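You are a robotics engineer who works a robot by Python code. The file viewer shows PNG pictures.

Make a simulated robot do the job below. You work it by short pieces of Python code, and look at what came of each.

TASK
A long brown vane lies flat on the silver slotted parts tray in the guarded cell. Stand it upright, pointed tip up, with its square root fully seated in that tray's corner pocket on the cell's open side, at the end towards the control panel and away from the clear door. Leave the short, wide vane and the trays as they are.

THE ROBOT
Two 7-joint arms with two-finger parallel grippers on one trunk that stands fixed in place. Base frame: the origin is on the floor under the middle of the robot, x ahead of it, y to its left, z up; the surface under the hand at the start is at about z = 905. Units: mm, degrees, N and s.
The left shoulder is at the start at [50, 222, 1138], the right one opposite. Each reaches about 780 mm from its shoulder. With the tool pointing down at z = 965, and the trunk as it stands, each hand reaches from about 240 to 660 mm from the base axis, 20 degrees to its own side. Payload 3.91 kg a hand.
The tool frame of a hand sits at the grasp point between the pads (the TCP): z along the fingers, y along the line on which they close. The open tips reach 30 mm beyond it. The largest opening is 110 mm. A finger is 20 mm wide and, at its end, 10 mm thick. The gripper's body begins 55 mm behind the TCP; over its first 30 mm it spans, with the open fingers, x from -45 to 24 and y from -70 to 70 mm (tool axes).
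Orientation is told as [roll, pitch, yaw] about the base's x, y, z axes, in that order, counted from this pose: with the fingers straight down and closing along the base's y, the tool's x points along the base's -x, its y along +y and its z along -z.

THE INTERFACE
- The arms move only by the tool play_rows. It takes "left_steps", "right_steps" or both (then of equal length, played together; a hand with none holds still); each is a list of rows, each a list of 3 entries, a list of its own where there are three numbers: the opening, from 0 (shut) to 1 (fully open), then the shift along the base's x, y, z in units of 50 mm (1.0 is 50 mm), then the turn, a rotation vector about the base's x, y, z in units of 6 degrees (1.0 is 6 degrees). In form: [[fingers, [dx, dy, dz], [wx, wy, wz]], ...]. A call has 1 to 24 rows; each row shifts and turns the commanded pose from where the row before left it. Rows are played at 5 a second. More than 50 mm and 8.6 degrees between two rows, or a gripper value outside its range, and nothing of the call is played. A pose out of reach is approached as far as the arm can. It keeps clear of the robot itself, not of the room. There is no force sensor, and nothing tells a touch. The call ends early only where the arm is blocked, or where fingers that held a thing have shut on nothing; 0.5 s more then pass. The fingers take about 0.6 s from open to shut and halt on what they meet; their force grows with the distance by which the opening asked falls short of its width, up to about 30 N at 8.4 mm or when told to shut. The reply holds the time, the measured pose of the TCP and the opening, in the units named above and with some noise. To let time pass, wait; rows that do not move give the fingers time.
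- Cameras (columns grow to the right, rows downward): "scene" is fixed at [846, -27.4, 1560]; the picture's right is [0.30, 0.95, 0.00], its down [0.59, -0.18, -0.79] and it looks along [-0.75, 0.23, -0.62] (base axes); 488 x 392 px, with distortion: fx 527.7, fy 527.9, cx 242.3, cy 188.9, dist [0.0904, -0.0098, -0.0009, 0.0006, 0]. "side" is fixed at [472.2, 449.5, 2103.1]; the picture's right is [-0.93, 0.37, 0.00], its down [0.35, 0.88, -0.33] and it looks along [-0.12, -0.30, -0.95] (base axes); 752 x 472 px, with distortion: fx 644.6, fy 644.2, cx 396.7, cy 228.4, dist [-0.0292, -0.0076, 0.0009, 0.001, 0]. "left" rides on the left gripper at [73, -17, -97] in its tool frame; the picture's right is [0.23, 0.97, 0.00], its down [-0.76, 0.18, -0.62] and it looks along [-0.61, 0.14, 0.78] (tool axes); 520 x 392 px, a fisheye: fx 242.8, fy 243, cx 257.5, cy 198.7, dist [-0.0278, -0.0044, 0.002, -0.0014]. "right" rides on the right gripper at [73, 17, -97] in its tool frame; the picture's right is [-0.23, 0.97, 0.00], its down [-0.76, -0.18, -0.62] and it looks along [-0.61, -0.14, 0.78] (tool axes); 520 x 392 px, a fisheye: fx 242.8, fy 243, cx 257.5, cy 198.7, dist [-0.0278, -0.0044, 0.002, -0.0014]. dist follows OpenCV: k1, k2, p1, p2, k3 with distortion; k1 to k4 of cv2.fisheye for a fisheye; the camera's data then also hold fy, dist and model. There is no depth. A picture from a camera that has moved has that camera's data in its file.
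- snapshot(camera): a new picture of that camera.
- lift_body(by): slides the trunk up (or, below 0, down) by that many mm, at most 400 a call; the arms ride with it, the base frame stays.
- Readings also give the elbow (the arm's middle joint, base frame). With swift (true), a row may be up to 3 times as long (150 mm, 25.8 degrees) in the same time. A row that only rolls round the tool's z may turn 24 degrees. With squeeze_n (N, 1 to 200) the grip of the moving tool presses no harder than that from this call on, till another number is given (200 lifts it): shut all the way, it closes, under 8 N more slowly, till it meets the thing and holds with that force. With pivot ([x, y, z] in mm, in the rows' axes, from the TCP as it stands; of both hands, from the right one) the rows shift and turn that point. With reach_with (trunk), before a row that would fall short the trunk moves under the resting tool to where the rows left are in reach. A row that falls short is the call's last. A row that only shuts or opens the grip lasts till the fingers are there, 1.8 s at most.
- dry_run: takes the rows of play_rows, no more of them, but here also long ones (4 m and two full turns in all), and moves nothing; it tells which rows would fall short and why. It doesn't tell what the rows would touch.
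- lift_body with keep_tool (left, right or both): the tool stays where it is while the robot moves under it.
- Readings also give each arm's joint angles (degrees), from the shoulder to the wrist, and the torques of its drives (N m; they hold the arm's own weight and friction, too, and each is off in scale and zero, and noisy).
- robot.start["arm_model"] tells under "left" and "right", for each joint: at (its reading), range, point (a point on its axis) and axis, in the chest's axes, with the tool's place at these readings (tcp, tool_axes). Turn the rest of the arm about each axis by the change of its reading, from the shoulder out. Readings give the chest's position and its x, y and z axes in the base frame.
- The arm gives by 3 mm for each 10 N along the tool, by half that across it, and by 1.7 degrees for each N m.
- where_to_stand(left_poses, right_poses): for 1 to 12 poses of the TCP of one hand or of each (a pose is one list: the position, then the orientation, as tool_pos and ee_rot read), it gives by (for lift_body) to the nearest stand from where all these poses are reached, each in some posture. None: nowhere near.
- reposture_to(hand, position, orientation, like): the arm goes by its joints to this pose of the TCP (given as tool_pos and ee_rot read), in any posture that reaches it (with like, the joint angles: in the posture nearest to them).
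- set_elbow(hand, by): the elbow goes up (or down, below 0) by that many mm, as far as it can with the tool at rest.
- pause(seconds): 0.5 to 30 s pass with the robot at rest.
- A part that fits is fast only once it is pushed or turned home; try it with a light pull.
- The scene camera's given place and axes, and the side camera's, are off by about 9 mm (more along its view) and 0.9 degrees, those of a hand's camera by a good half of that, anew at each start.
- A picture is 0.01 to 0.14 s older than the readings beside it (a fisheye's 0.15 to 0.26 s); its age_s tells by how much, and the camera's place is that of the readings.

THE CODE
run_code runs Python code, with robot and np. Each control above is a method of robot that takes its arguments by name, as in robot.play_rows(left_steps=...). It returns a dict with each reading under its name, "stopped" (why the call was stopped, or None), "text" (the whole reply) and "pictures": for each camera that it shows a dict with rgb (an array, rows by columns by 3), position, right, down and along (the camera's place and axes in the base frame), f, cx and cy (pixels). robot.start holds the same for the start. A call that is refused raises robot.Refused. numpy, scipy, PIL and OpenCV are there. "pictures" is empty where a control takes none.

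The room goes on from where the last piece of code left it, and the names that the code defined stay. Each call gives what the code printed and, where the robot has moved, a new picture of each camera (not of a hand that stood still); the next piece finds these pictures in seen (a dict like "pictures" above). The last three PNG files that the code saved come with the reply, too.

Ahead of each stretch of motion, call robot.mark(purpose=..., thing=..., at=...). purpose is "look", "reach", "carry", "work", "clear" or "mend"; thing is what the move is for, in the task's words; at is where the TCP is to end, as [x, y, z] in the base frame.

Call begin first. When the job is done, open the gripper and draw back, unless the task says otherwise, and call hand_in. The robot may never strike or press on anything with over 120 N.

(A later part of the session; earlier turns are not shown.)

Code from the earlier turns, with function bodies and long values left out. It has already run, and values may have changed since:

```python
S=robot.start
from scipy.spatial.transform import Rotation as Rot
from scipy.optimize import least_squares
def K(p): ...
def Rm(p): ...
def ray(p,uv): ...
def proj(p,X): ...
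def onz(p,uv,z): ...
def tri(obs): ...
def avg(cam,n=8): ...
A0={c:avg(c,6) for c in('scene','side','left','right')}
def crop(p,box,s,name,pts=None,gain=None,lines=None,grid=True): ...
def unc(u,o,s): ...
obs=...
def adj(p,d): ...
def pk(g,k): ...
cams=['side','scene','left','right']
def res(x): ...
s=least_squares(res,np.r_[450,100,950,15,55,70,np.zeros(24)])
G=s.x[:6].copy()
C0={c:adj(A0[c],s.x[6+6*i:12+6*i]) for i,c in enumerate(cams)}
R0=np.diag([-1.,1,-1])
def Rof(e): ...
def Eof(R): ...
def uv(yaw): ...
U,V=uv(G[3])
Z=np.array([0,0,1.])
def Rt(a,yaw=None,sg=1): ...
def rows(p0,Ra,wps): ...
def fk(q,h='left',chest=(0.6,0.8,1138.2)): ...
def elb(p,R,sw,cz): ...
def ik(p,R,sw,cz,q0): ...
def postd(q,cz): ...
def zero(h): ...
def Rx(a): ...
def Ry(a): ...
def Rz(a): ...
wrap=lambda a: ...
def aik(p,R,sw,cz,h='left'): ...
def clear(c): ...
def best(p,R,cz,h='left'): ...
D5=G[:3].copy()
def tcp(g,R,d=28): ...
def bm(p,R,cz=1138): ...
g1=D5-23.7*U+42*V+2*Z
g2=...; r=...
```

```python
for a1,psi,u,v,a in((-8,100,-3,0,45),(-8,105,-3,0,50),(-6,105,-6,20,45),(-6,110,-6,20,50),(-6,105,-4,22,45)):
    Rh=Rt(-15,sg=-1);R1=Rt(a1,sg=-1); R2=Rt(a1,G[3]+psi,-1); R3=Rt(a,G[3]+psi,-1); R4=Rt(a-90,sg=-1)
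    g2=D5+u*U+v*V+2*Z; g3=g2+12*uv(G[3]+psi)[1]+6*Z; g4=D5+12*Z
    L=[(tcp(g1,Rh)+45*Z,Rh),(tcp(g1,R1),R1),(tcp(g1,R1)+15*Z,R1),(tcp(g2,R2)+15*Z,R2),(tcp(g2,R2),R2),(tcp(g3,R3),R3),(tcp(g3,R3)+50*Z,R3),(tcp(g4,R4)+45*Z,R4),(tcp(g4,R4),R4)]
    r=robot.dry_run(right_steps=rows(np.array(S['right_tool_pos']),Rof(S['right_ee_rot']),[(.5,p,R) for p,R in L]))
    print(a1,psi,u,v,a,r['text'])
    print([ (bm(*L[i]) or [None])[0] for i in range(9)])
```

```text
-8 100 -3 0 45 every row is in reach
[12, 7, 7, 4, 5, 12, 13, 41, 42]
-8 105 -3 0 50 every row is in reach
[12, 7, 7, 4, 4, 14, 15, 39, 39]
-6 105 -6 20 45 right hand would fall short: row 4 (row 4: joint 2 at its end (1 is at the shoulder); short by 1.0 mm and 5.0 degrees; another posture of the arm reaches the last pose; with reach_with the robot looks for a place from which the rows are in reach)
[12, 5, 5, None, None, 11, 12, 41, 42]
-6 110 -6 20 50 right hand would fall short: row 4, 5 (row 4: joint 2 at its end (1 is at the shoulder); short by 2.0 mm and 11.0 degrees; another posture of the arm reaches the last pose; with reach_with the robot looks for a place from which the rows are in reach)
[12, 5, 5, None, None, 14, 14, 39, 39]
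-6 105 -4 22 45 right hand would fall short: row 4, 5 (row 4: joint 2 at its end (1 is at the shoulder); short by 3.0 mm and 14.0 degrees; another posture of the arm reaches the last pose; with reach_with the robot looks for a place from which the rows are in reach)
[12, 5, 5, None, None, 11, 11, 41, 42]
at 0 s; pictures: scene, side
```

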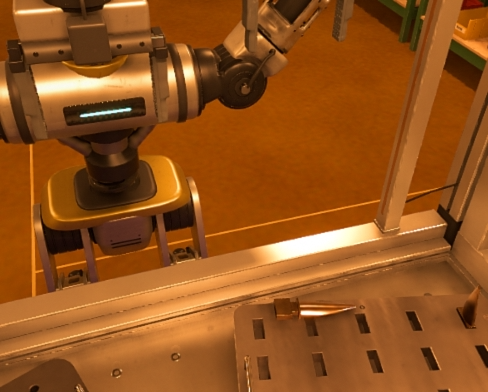

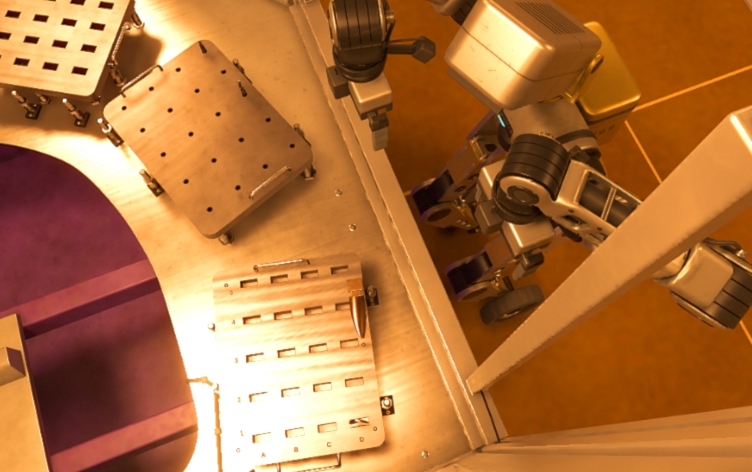

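```python
def look(n=6,cams=('right','scene','side')):
    out={};ps=[];Rs=[];ws=[]
    for c in cams:
        rs=[robot.snapshot(camera=c) for i in range(n)]
        pp=[r['pictures'][c] for r in rs]
        q=dict(pp[0]); q['f32']=np.mean([p['rgb'].astype(np.float32) for p in pp],0); q['rgb']=q['f32'].round().astype(np.uint8)
        for k in('position','right','down','along'): q[k]=np.mean([p[k] for p in pp],0)
        out[c]=q
        for r in rs:
            if 'right_tool_pos' in r: ps.append(r['right_tool_pos']);Rs.append(Rof(r['right_ee_rot']));ws.append(r['right_width'])
    if ps: out['p']=np.mean(ps,0); out['R']=Rot.from_matrix(Rs).mean().as_matrix(); out['w']=np.mean(ws); out['sd']=np.std(ps,0)
    out['last']=rs[-1]
    return out
L0=look(4,('right',)); print(L0['last']['text'],L0.get('p'),L0.get('sd'))
cur=dict(p=L0.get('p',np.array(S['right_tool_pos'])),R=L0.get('R',Rof(S['right_ee_rot'])),g=1.)
ease=lambda t:(1-np.cos(np.pi*np.clip(t,0,1)))/2
def slerp(Ra,Rb,t): return Rot.from_rotvec(t*Rot.from_matrix(Rb@Ra.T).as_rotvec()).as_matrix()@Ra
def seg(p,R,g,n,frm=None):
    g0,p0,Ra=frm or (cur['g'],cur['p'],cur['R'])
    return [(g0+(g-g0)*(i/n),p0+(p-p0)*ease(i/n),slerp(Ra,R,ease(i/n))) for i in range(1,n+1)]
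def dry(w): return robot.dry_run(right_steps=rows(cur['p'],cur['R'],w))['text']
def play(w,**k):
    r=robot.play_rows(right_steps=rows(cur['p'],cur['R'],w),**k)
    cur['g'],cur['p'],cur['R']=w[-1]
    print('stopped',r['stopped'],'cmd',cur['p'],Eof(cur['R']));print(r['text']); return r
Rh=Rt(-15,sg=-1); ph=tcp(g1,Rh)+42*Z
w=seg(ph,Rh,.5,20); t=dry(w); print(t)
if 'every row' in t:
    robot.mark(purpose='reach',thing='long brown vane',at=ph.tolist())
    r=play(w); L1=look()
    crop(L1['right'],(0,0,520,392),3,'a.png')
```

```text
taken None None
every row is in reach
stopped None cmd [ 438.97  166.66 1078.48] [   0.     15.   -103.08]
clock: 4.4
left_tool_pos: [237.8, 244.3, 1299.7]
left_ee_rot: [-0.1, 0.0, -0.1]
left_width: 109.9
left_joint angles: [3.4, 135.4, 46.9, 101.9, -28.3, 113.2, -134.7]
left_joint torques: [3.55, 3.98, 2.82, -3.42, 0.1, 0.02, 0.1]
left_elbow: [50.3, 422.7, 1360.6]
right_tool_pos: [438.6, 168.1, 1077.6]
right_ee_rot: [-0.1, 14.8, -103.1]
right_width: 55.2
right_joint angles: [125.1, -14.5, -115.8, 61.1, -39.3, 66.7, -14.5]
right_joint torques: [11.01, 4.33, 3.12, -4.42, 0.12, -0.17, 0.06]
right_elbow: [288.1, -128.2, 1292.5]
right joints allow a turn about the tool's z of: [80.0, -170.0]
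trunk travel left (down, up): [-380.0, 103.0]
chest position: [-0.0, 0.4, 1137.1]
chest axes: [[1.0, 0.0, 0.0], [0.0, 1.0, 0.0], [0.0, 0.0, 1.0]]
at 4 s; pictures: scene, right, side, a.png
```

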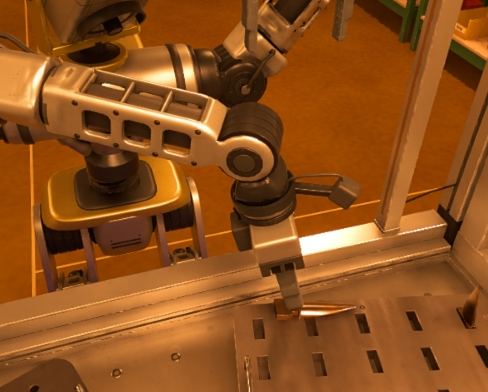

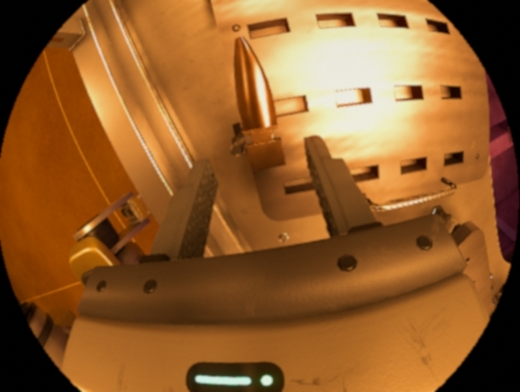

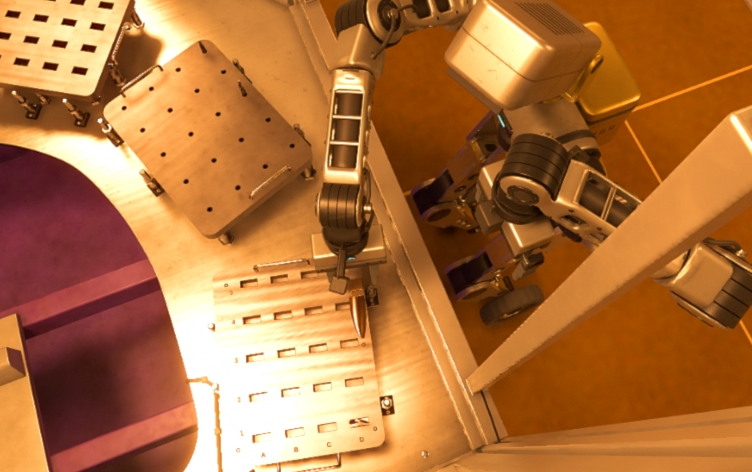

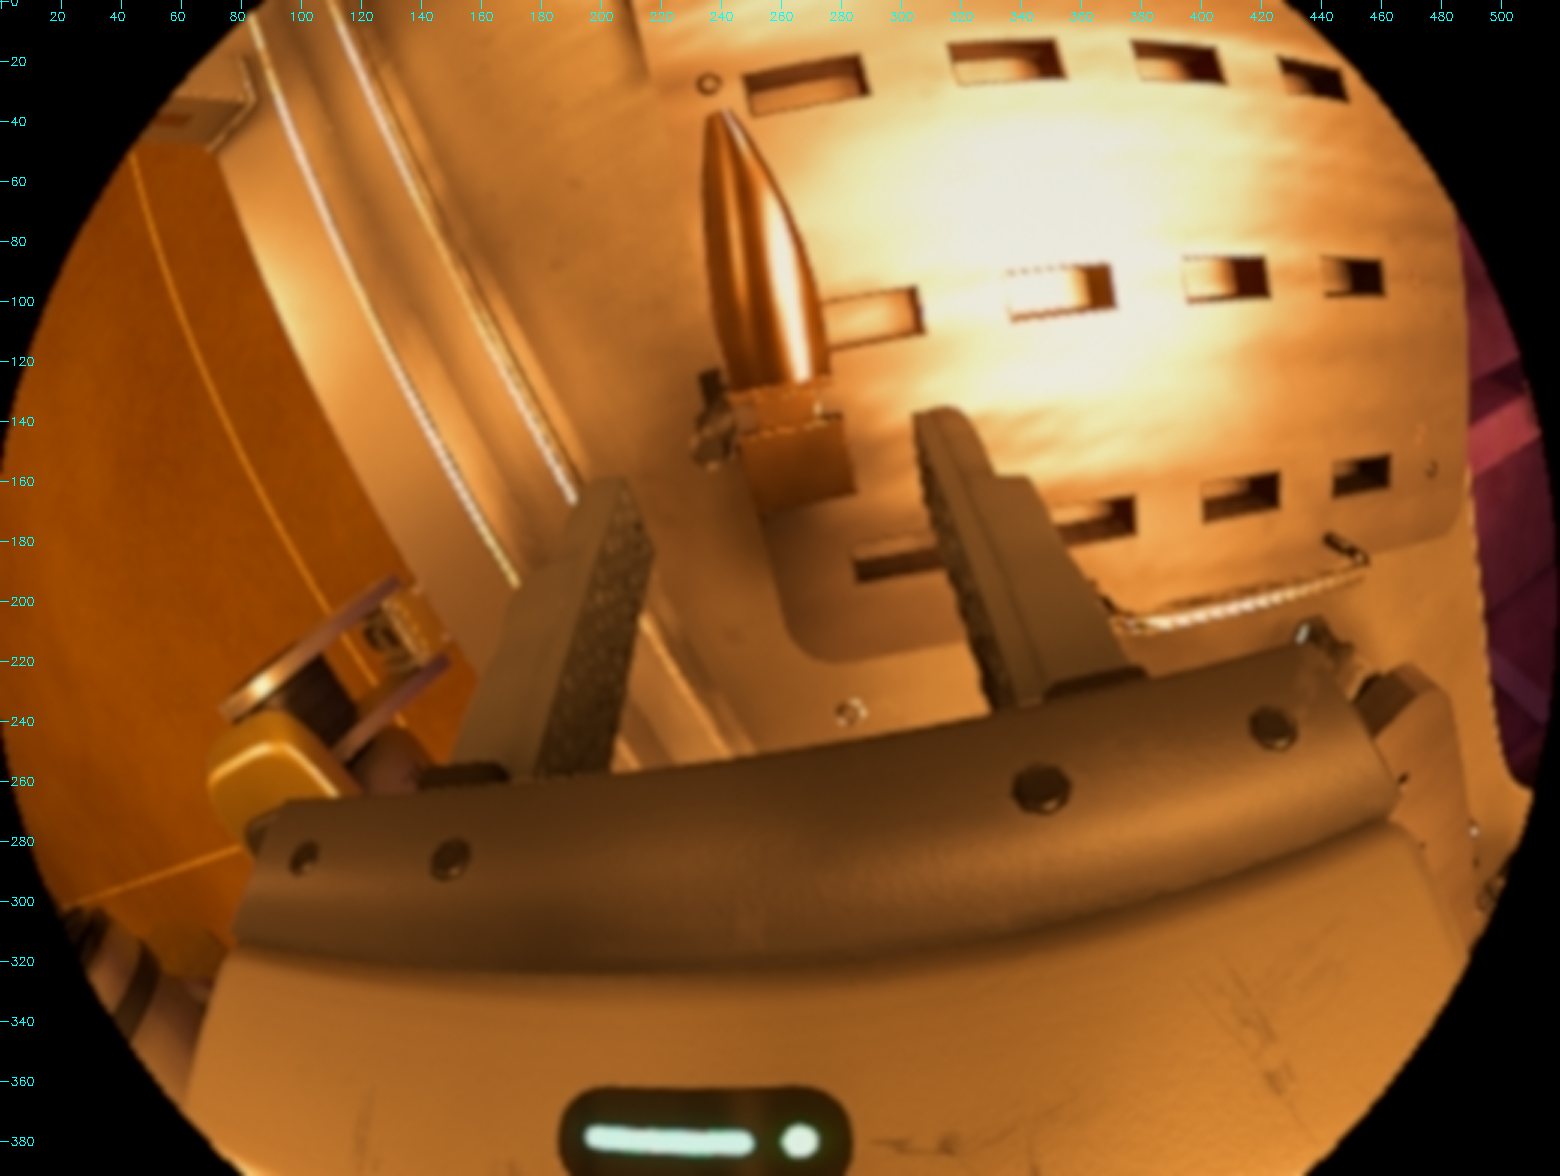

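```python
CAMp=np.array([73,17,-97.]); 
CAMR=Rof(S['right_ee_rot']).T@Rm(A0['right'])
zc=np.array([-73,-17,94.]);
print(CAMR.T.round(4).tolist(), (Rof(r['right_ee_rot']).T@Rm(L1['right'])).T.round(4).tolist())
for i in range(4):
    q=robot.snapshot(camera='right')['pictures']['right']; print(q['position'],q['along'].tolist())
print(Rof(r['right_ee_rot']).T@(L1['right']['position']-r['right_tool_pos']), Rof(S['right_ee_rot']).T@(A0['right']['position']-S['right_tool_pos']))
def toolof(c):
    R=Rm(c)@CAMR.T; return c['position']-R@CAMp,R
def fing(w): 
    return [np.array([[10,s*w/2,-40],[10,s*w/2,30],[-10,s*w/2,30],[-10,s*w/2,-40]]) for s in(-1,1)]
p,R=toolof(L1['right']);print(p,Eof(R))
crop(L1['right'],(180,110,340,230),10,'a.png',gain=.7,lines=[proj(L1['right'],p+f@R.T) for f in fing(55.1)])
crop(L1['right'],(215,10,315,180),8,'b.png')
crop(L1['scene'],(250,240,330,330),12,'c.png',gain=.7,lines=[proj(C0['scene'],p+f@R.T) for f in fing(55.1)])
```

```text
[[-0.2279, 0.9737, -0.0002], [-0.761, -0.1782, -0.6239], [-0.6075, -0.142, 0.7815]] [[-0.2267, 0.974, -0.0029], [-0.7613, -0.179, -0.6232], [-0.6075, -0.1391, 0.7821]]
[ 466.1  208.6 1191.2] [-0.2246, -0.3457, -0.9111]
[ 466.1  208.6 1191.2] [-0.2246, -0.3457, -0.9111]
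[ 466.1  208.6 1191.2] [-0.2246, -0.3457, -0.9111]
[ 466.1  208.6 1191.2] [-0.2246, -0.3457, -0.9111]
[ 73.18  17.43 -98.19] [ 73.6  17.3 -96.6]
[ 439.35  167.81 1078.74] [   0.08   14.81 -103.03]
at 4 s; pictures: a.png, b.png, c.png
```

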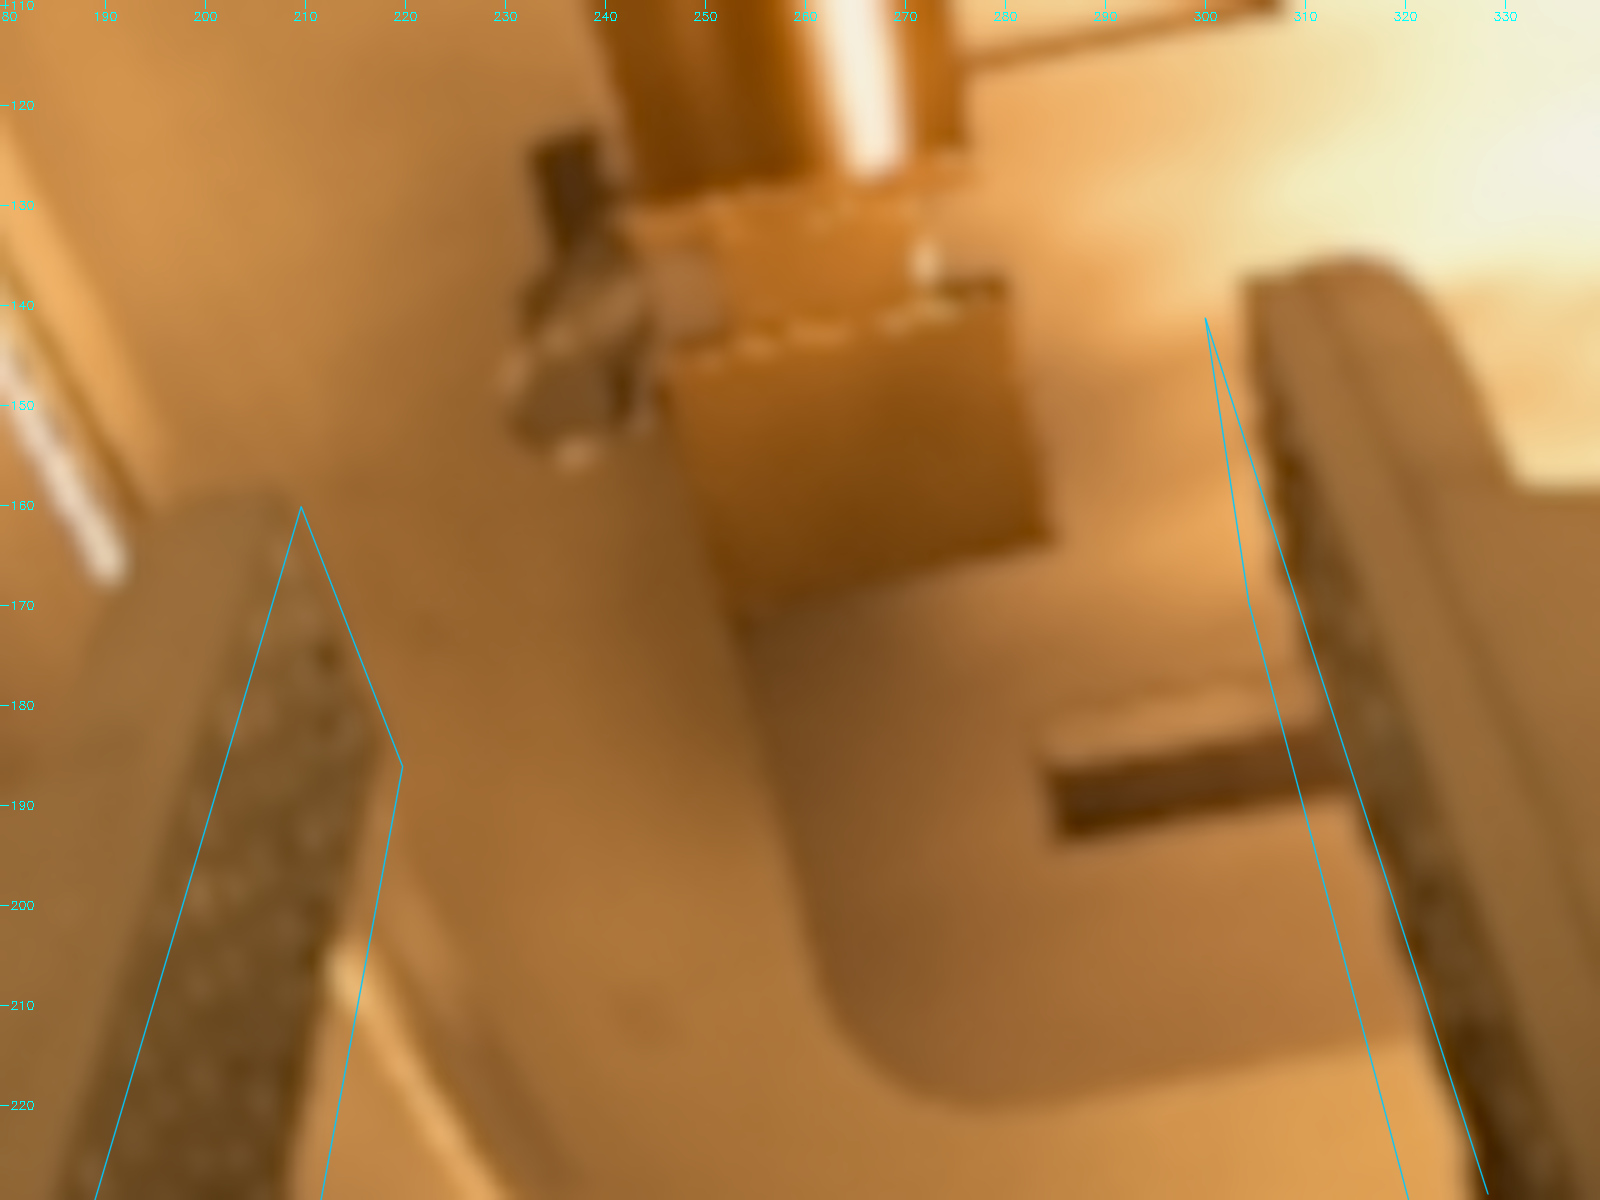

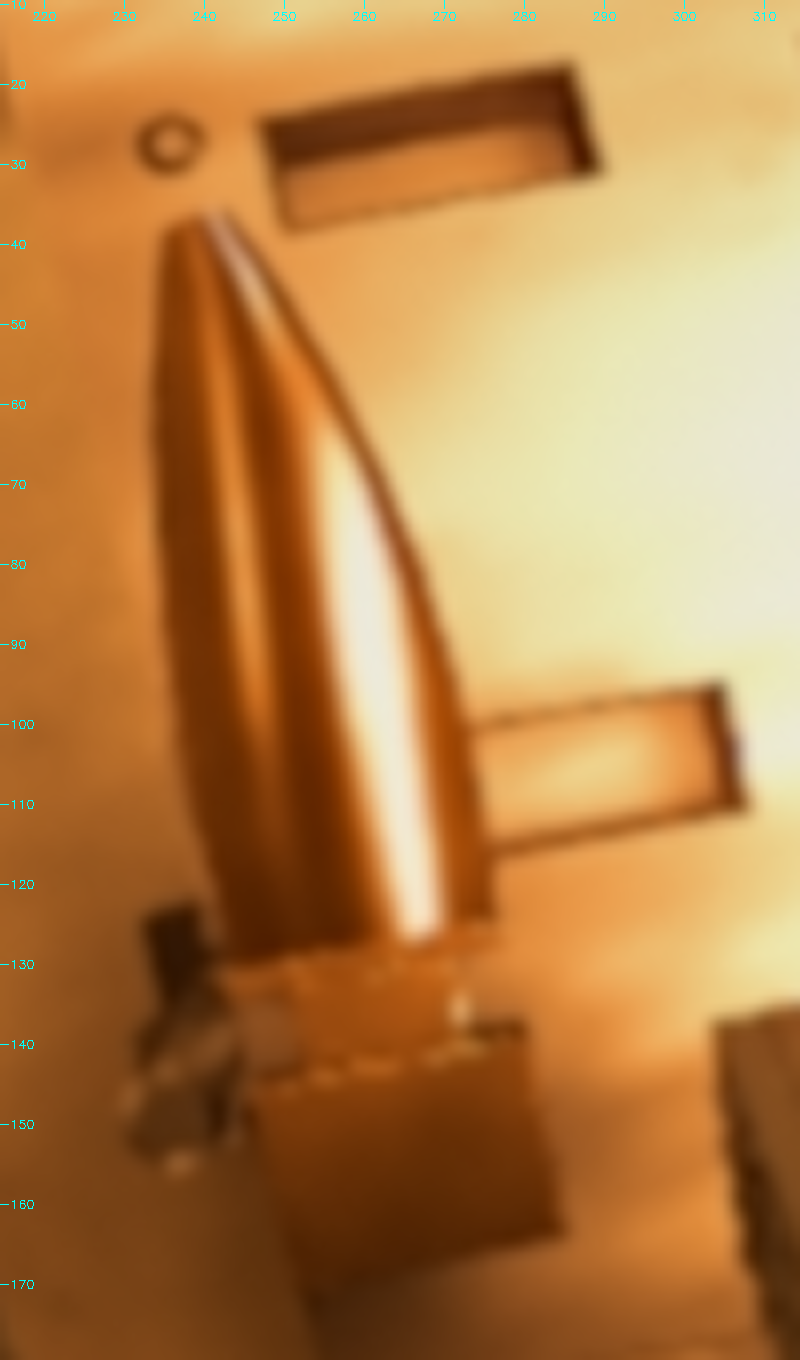

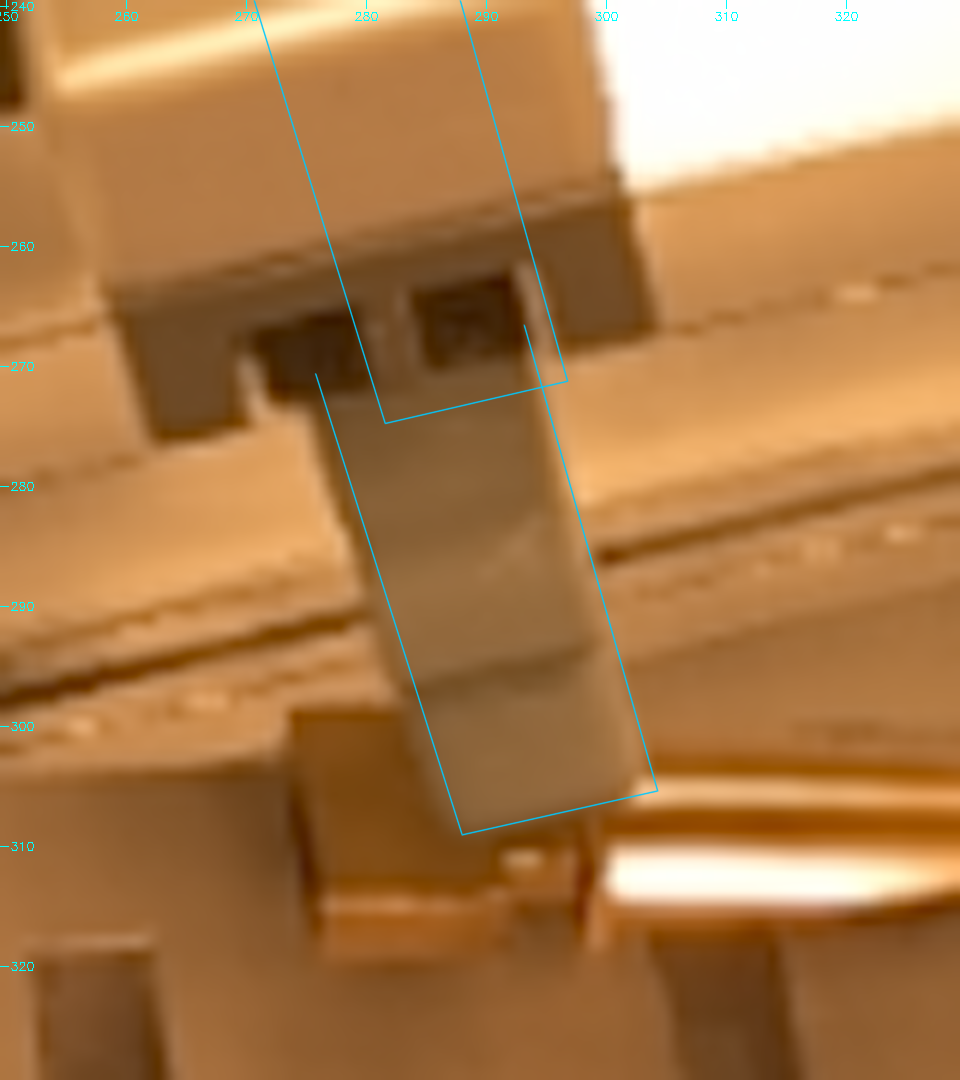

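```python
p,R=toolof(A0['right'])
crop(A0['right'],(90,110,450,280),4,'a.png',gain=.7,lines=[proj(A0['right'],p+f@R.T) for f in fing(110)])
crop(A0['scene'],(230,0,360,65),11,'c.png',gain=.7,lines=[proj(C0['scene'],p+f@R.T) for f in fing(110)])
crop(L1['right'],(305,0,475,190),8,'b.png')
```

```text
at 4 s; pictures: a.png, c.png, b.png
```

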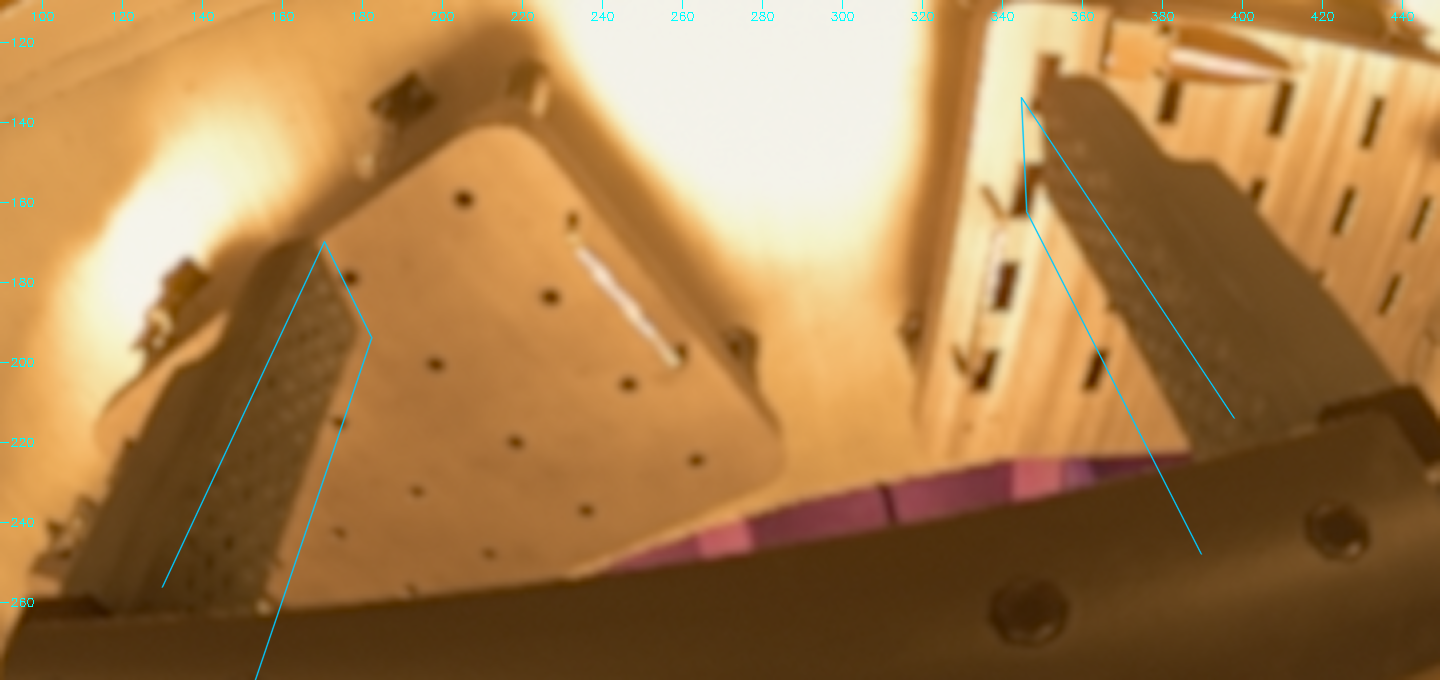

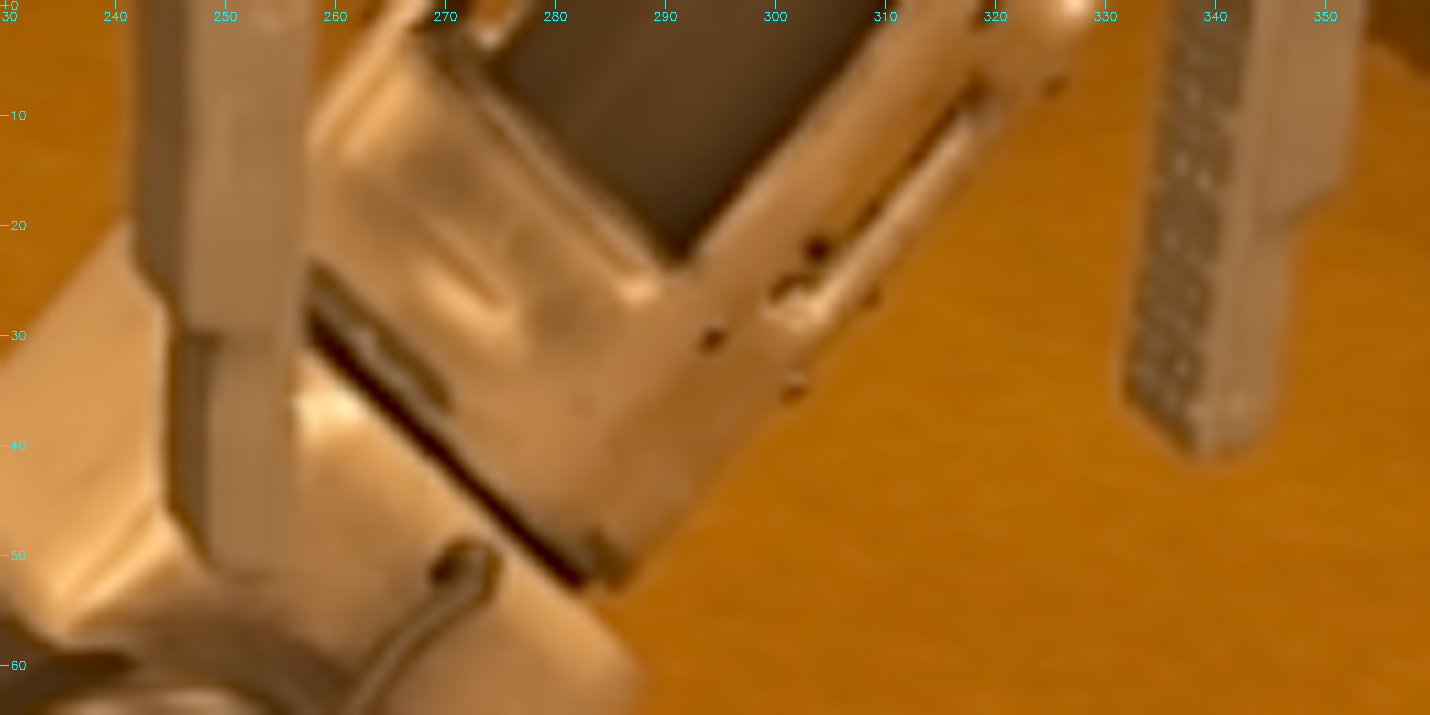

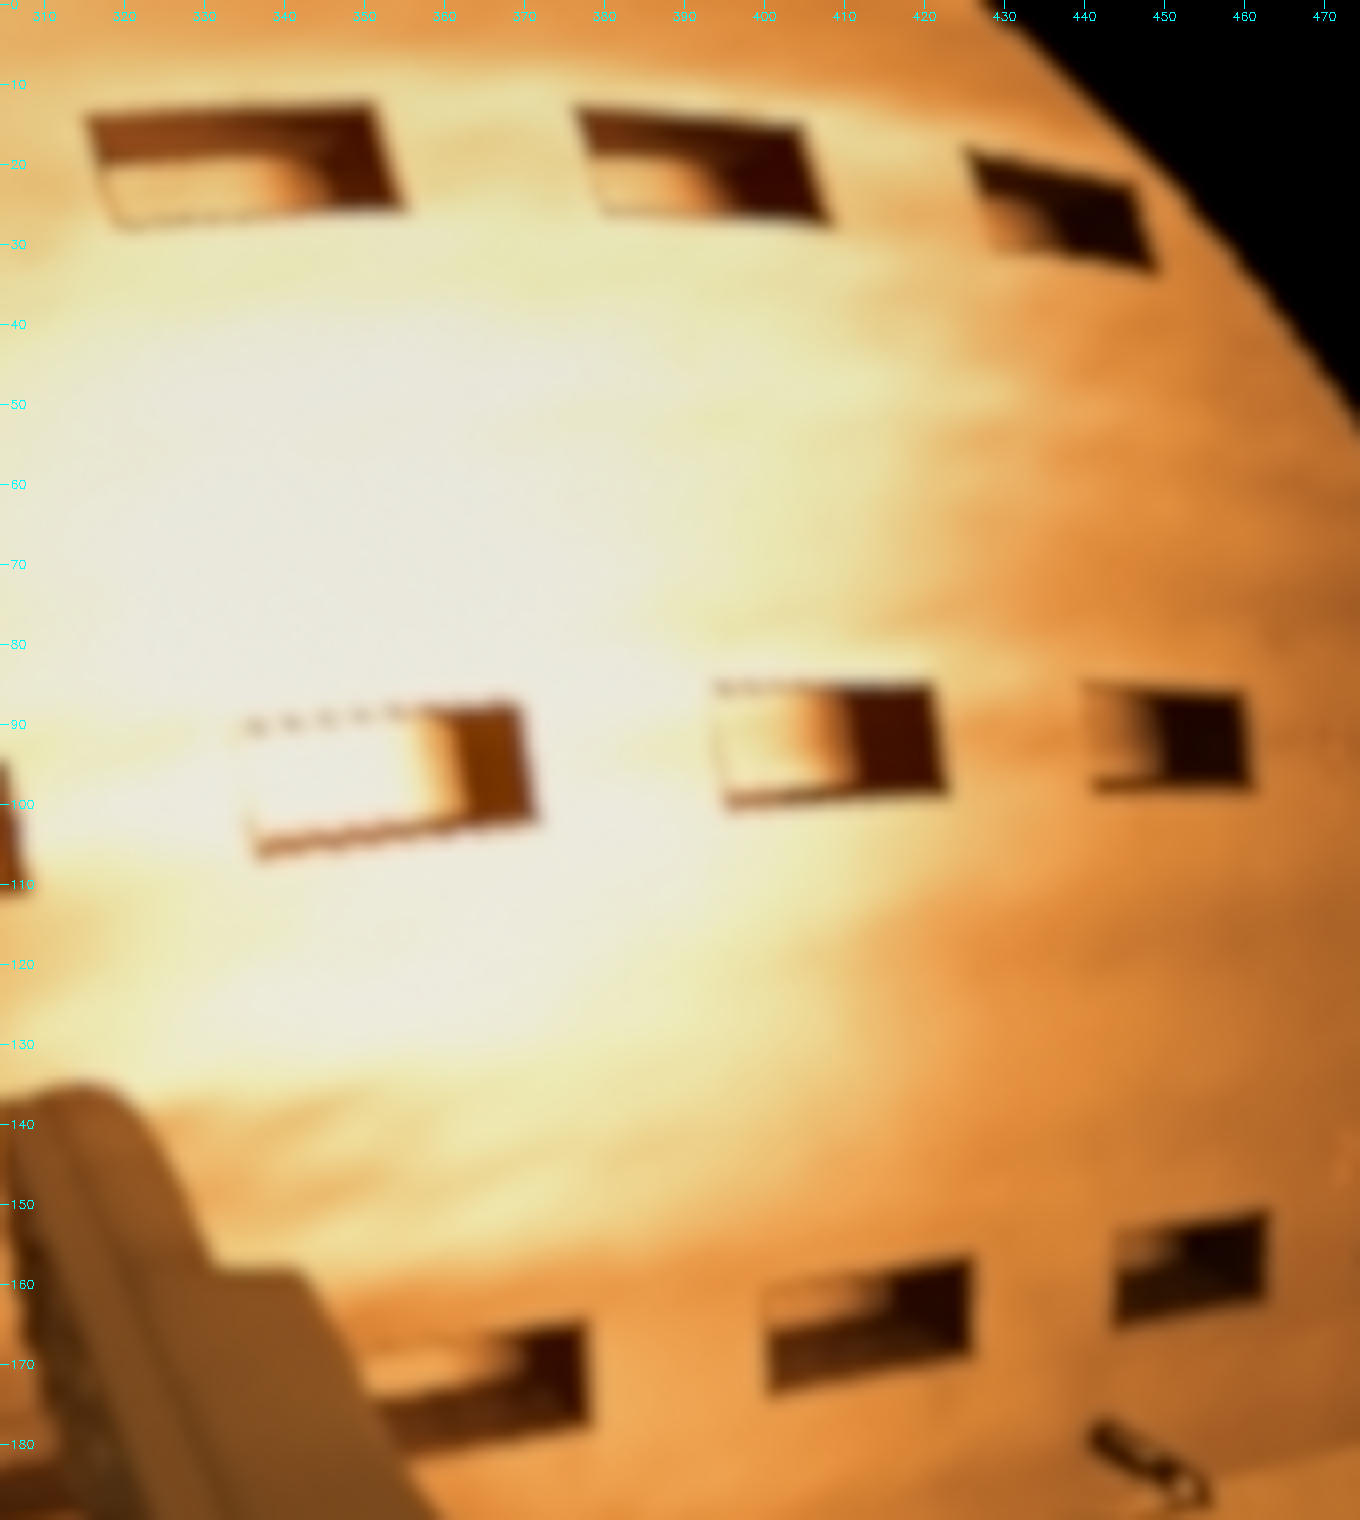

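```python
SG=dict(TL=(-1,1),TR=(1,1),BR=(1,-1),BL=(-1,-1))
def cs(o,s,**k): return [(n,*SG[c],unc(u,o,s)) for n,d in k.items() for c,u in d.items()]
c1=cs((215,10),8,D3=dict(TL=(258,120),TR=(573,62),BR=(603,175),BL=(287,233)),D4=dict(TR=(726,680),BR=(748,810)))+cs((180,110),10,D5=dict(BL=(1057,843),TL=(1037,722)))+cs((305,0),8,
C3=dict(TL=(84,116),TR=(374,101),BR=(408,211),BL=(119,230)),B3=dict(TL=(572,104),TR=(803,125),BR=(836,229),BL=(604,212)),A3=dict(TL=(964,147),TR=(1134,185),BR=(1161,276),BL=(993,247)),
C4=dict(TR=(521,702),BR=(541,823),BL=(256,860)),B4=dict(TL=(712,682),TR=(933,680),BR=(950,796),BL=(726,811)),A4=dict(TL=(1083,681),TR=(1245,690),BR=(1256,793),BL=(1092,794)),
C5=dict(TR=(587,1320),BR=(591,1427)),B5=dict(TL=(764,1290),TR=(973,1254),BR=(972,1358),BL=(768,1396)),A5=dict(TL=(1116,1232),TR=(1270,1209),BR=(1265,1302),BL=(1113,1331)))
views=[(A0['right'],[(k,0,0,u) for k,u in obs['right'].items()]),(L1['right'],c1)]
fobs=[(55.1,10,-1,(208.3,157.8)),(55.1,-10,-1,(217.8,183)),(55.1,10,1,(303.5,137)),(110,10,-1,(167.5,168.5)),(110,-10,-1,(179,192.3)),(110,10,1,(349.8,128.8)),(110,-10,1,(350.3,156))]
def hcam(c,he,pR=None):
    p,R=pR or toolof(c); q=dict(c); q['position']=p+R@(CAMp+he[:3]); q['right'],q['down'],q['along']=(R@Rot.from_rotvec(np.radians(he[3:6])).as_matrix()@CAMR).T; return q
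def pc(x,k,su,sv):
    u,v=uv(x[3]); return pk(x,k)+su*x[30]/2*u+sv*x[31]/2*v
def vpose(x,i):
    p,R=toolof(views[i][0]); d=x[34+6*i:40+6*i]; return p+d[:3],Rot.from_rotvec(np.radians(d[3:])).as_matrix()@R
def res2(x):
    r=[];Q={}
    for i,c in enumerate(cams[:3]):
        d=x[6+6*i:12+6*i]; q=Q[c]=adj(A0[c],d)
        r+=list((proj(q,[pk(x,k) for k in obs[c]])-np.array(list(obs[c].values()))).ravel()/.35)
        f=1 if i<2 else .55
        r+=list(d[:3]/(5.5*f))+list(d[3:]/(.52*f))
    he=x[24:30]; r+=list(he[:3]/3)+list(he[3:]/.3)
    for i,(c,o) in enumerate(views):
        q=hcam(c,he,vpose(x,i)); d=x[34+6*i:40+6*i]; r+=list(d[:3]/.4)+list(d[3:]/.1)
        r+=list((proj(q,[pc(x,*e[:3]) for e in o])-np.array([e[3] for e in o])).ravel()/.4)
    q=hcam(A0['right'],he,(np.zeros(3),np.eye(3)))
    r+=list((proj(q,[[a*x[33]/10,s*(w/2+x[32]),30] for w,a,s,u in fobs])-np.array([e[3] for e in fobs])).ravel()/.8)
    r+=[x[32]/2,(x[33]-10)/.5]
    p,R=vpose(x,1); r+=list((proj(Q['scene'],p+np.array([[-x[33],31,30],[x[33],31,30]])@R.T)-[(287.6,308.6),(303.2,305.5)]).ravel()/np.array([.5,1.5,.5,1.5]))
    r+=list((proj(Q['scene'],np.array([238.3,244.4,1300])+np.array([[x[33],55+x[32],30],[-x[33],55+x[32],30],[-x[33],-55-x[32],30]])@R0)-[(331.7,36),(338,41),(256,52)]).ravel()/.9)
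    return np.array(r)
def BA(x0):
    global X,HE,G,D5,U,V,C0
    x0=np.r_[x0,np.zeros(34+6*len(views)-len(x0))]
    s=least_squares(res2,x0); X=s.x; sd=np.sqrt(np.diag(np.linalg.inv(s.jac.T@s.jac)))
    print('grid',X[:6],sd[:6],'\ncams',X[6:30].reshape(4,6),sd[24:30],'\npocket,gap,fw',X[30:34],'\nposes',X[34:].reshape(-1,6),'rms',np.sqrt(np.mean(s.fun**2)),s.fun[-26:])
    HE=X[24:30];G=X[:6].copy();D5=G[:3].copy();U,V=uv(G[3]); C0={c:adj(A0[c],X[6+6*i:12+6*i]) for i,c in enumerate(cams[:3])}
BA(np.r_[s.x,30,13,1.5,10])
H1=hcam(L1['right'],HE,vpose(X,1)); H0=hcam(A0['right'],HE,vpose(X,0))
T=lambda P:(np.array(P)-D5)@np.c_[U,V,Z]
def tt_(n,o): a,b=tri(o); print(n,T(a),b); return a
tt_('tip',[(C0['scene'],(355.5,306.5)),(C0['side'],(362.3,337.5)),(H1,(239,36.5))])
tt_('root a',[(C0['scene'],(273.6,298.8)),(C0['side'],(361,277.3)),(H0,(367.8,114.3)),(H1,(252.8,170.5))])
tt_('root b',[(C0['scene'],(276,314.8)),(C0['side'],(346.2,279.5)),(H0,(365.7,128)),(H1,(285.2,164))])
tt_('root c',[(C0['scene'],(289.3,297.8)),(C0['side'],(362.3,288.6)),(H1,(245.7,146))])
tt_('root d',[(C0['scene'],(291.7,314.2)),(C0['side'],(347.5,290.7)),(H1,(280,139))])
tt_('plat c',[(C0['scene'],(296.7,297.4)),(H1,(241.5,131.5))])
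tt_('plat d',[(C0['scene'],(299,314)),(H1,(277,125.5))])
print('blade -u',T(onz(H1,[(242,128),(240,118),(237,104),(235,85),(233.5,65),(235,39)],G[2]+5.5)))
print('blade +u',T(onz(H1,[(276.3,124),(275.5,114),(273,100),(266.5,80),(257,60),(243,35.5)],G[2]+5.5)))
for d in(14,16,18,20,22): print(d,T(onz(H1,[(265,26.8),(300,184.1),(361.5,95),(410.5,92)],G[2]-d))[:,:2].ravel()[[1,3,4,6]]-[2*G[5]+X[31]/2,-X[31]/2,G[4]+X[30]/2,2*G[4]+X[30]/2])
```

```text
grid [456.55 129.1  998.63 -13.26  54.21  66.28] [0.44 0.44 1.   0.13 0.17 0.2 ] 
cams [[ 1.61  1.91  7.46  0.02 -0.15 -0.17]
 [-6.85  3.42 -6.98  0.63 -0.72 -0.51]
 [-0.71  1.5  -6.56  0.34 -0.02  0.2 ]
 [-3.63 -1.34  1.91 -0.18 -0.11  0.35]] [0.53 0.4  0.69 0.11 0.12 0.13] 
pocket,gap,fw [30.78 12.89  1.26  9.47] 
poses [[ 0.12 -0.01  0.05  0.05 -0.04 -0.09]
 [-0.15 -0.24  0.02  0.04  0.05  0.13]] rms 0.70740043456348 [-0.99 -0.49 -0.26 -0.4   0.69 -0.6   0.61 -0.85  0.82 -1.49 -0.42  0.12  0.58  0.89  0.63 -1.06 -0.65 -2.08 -0.95 -2.33 -0.55 -0.3  -0.63  0.42
 -0.3   0.05]
tip [-23.52 128.59   4.26] [array([-0.2, -0.3]), array([-0.3,  0.5]), array([-0.3,  0.7])]
root a [-36.68  23.14   9.9 ] [array([0.1, 0.5]), array([ 0. , -0.1]), array([ 0.3, -0. ]), array([-0.2,  0.6])]
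root b [-10.85  23.31  10.42] [array([0.5, 0.4]), array([ 0.3, -0.1]), array([0.1, 0.1]), array([0. , 0.7])]
root c [-36.63  43.94  11.22] [array([0.3, 0.1]), array([ 0.3, -0.2]), array([ 0.5, -0. ])]
root d [-10.59  43.46  10.57] [array([0.6, 0.3]), array([ 0.3, -0.2]), array([0.4, 0.4])]
plat c [-38.2   54.53   8.92] [array([0.6, 0.2]), array([-0.2,  1. ])]
plat d [-11.32  53.23   9.21] [array([0.7, 0.3]), array([-0.3,  1.3])]
blade -u [[-37.34  57.43   5.5 ]
 [-37.    65.36   5.5 ]
 [-36.68  76.47   5.5 ]
 [-34.72  91.24   5.5 ]
 [-32.23 106.96   5.5 ]
 [-26.45 127.52   5.5 ]]
blade +u [[-11.23  54.91   5.5 ]
 [-10.21  62.58   5.5 ]
 [ -9.76  73.48   5.5 ]
 [-11.11  89.57   5.5 ]
 [-14.44 106.51   5.5 ]
 [-20.03 128.79   5.5 ]]
14 [-0.97  2.17 -2.83 -4.62]
16 [-0.37  1.38 -2.07 -3.35]
18 [ 0.24  0.59 -1.31 -2.08]
20 [ 0.85 -0.2  -0.56 -0.81]
22 [ 1.45 -0.99  0.2   0.46]
at 4 s; pictures: none, as the robot has not moved
```

```python
cur['p']=(vpose(X,1)[0]*2+np.array(r['right_tool_pos'])+cur['p'])/4
g1=D5-23.7*U+43*V+3.9*Z; R1=Rt(-8,sg=-1); p1=tcp(g1,R1,30)
psi=100
R2=Rt(-8,G[3]+psi,-1); R3=Rt(45,G[3]+psi,-1); R4=Rt(-45,sg=-1)
g2=D5-3*U+3.9*Z; g3=g2+14*uv(G[3]+psi)[1]+4*Z; g4=D5+12*Z
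print(dry([(.4,p,R) for p,R in[(p1,R1),(p1+15*Z,R1),(tcp(g2,R2,30)+15*Z,R2),(tcp(g2,R2,30),R2),(tcp(g3,R3,30),R3),(tcp(g3,R3,30)+50*Z,R3),(tcp(g4,R4,30)+45*Z,R4),(tcp(g4,R4,30),R4)]]))
w=seg(p1,R1,.38,7); t=dry(w); print(t)
if 'every row' in t:
    robot.mark(purpose='reach',thing='long brown vane',at=p1.tolist())
    r=play(w); L2=look()
    print(toolof(L2['right'])[0],Eof(toolof(L2['right'])[1]))
    def gridl(c): return [proj(c,[pc(X,a+b,*s) for s in((-1,-1),(1,-1),(1,1),(-1,1),(-1,-1))]) for a in 'ABCD' for b in '12345']
    crop(L2['right'],(180,0,500,260),5,'a.png',gain=.8,lines=gridl(hcam(L2['right'],HE)))
```

```text
every row is in reach
every row is in reach
stopped None cmd [ 442.38  172.33 1032.23] [   0.      8.   -103.26]
clock: 6.2
left_tool_pos: [237.9, 244.4, 1299.6]
left_ee_rot: [-0.1, 0.0, -0.1]
left_width: 109.9
left_joint angles: [3.4, 135.3, 46.9, 102.0, -28.4, 113.2, -134.6]
left_joint torques: [3.39, 4.83, 3.01, -3.71, 0.17, 0.14, 0.06]
left_elbow: [50.3, 422.7, 1360.6]
right_tool_pos: [443.6, 172.7, 1031.8]
right_ee_rot: [-0.2, 8.1, -103.1]
right_width: 42.2
right_joint angles: [118.0, -20.2, -116.9, 53.8, -44.3, 71.8, -14.2]
right_joint torques: [12.29, 4.21, 3.41, -3.73, 0.05, -0.05, 0.04]
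right_elbow: [293.9, -105.7, 1261.6]
right joints allow a turn about the tool's z of: [40.0, -160.0]
trunk travel left (down, up): [-380.0, 103.0]
chest position: [-0.0, 0.4, 1137.2]
chest axes: [[1.0, 0.0, 0.0], [0.0, 1.0, 0.0001], [0.0, -0.0001, 1.0]]
[ 442.16  172.38 1030.57] [  -0.24    8.29 -103.07]
at 6 s; pictures: scene, right, side, a.png
```

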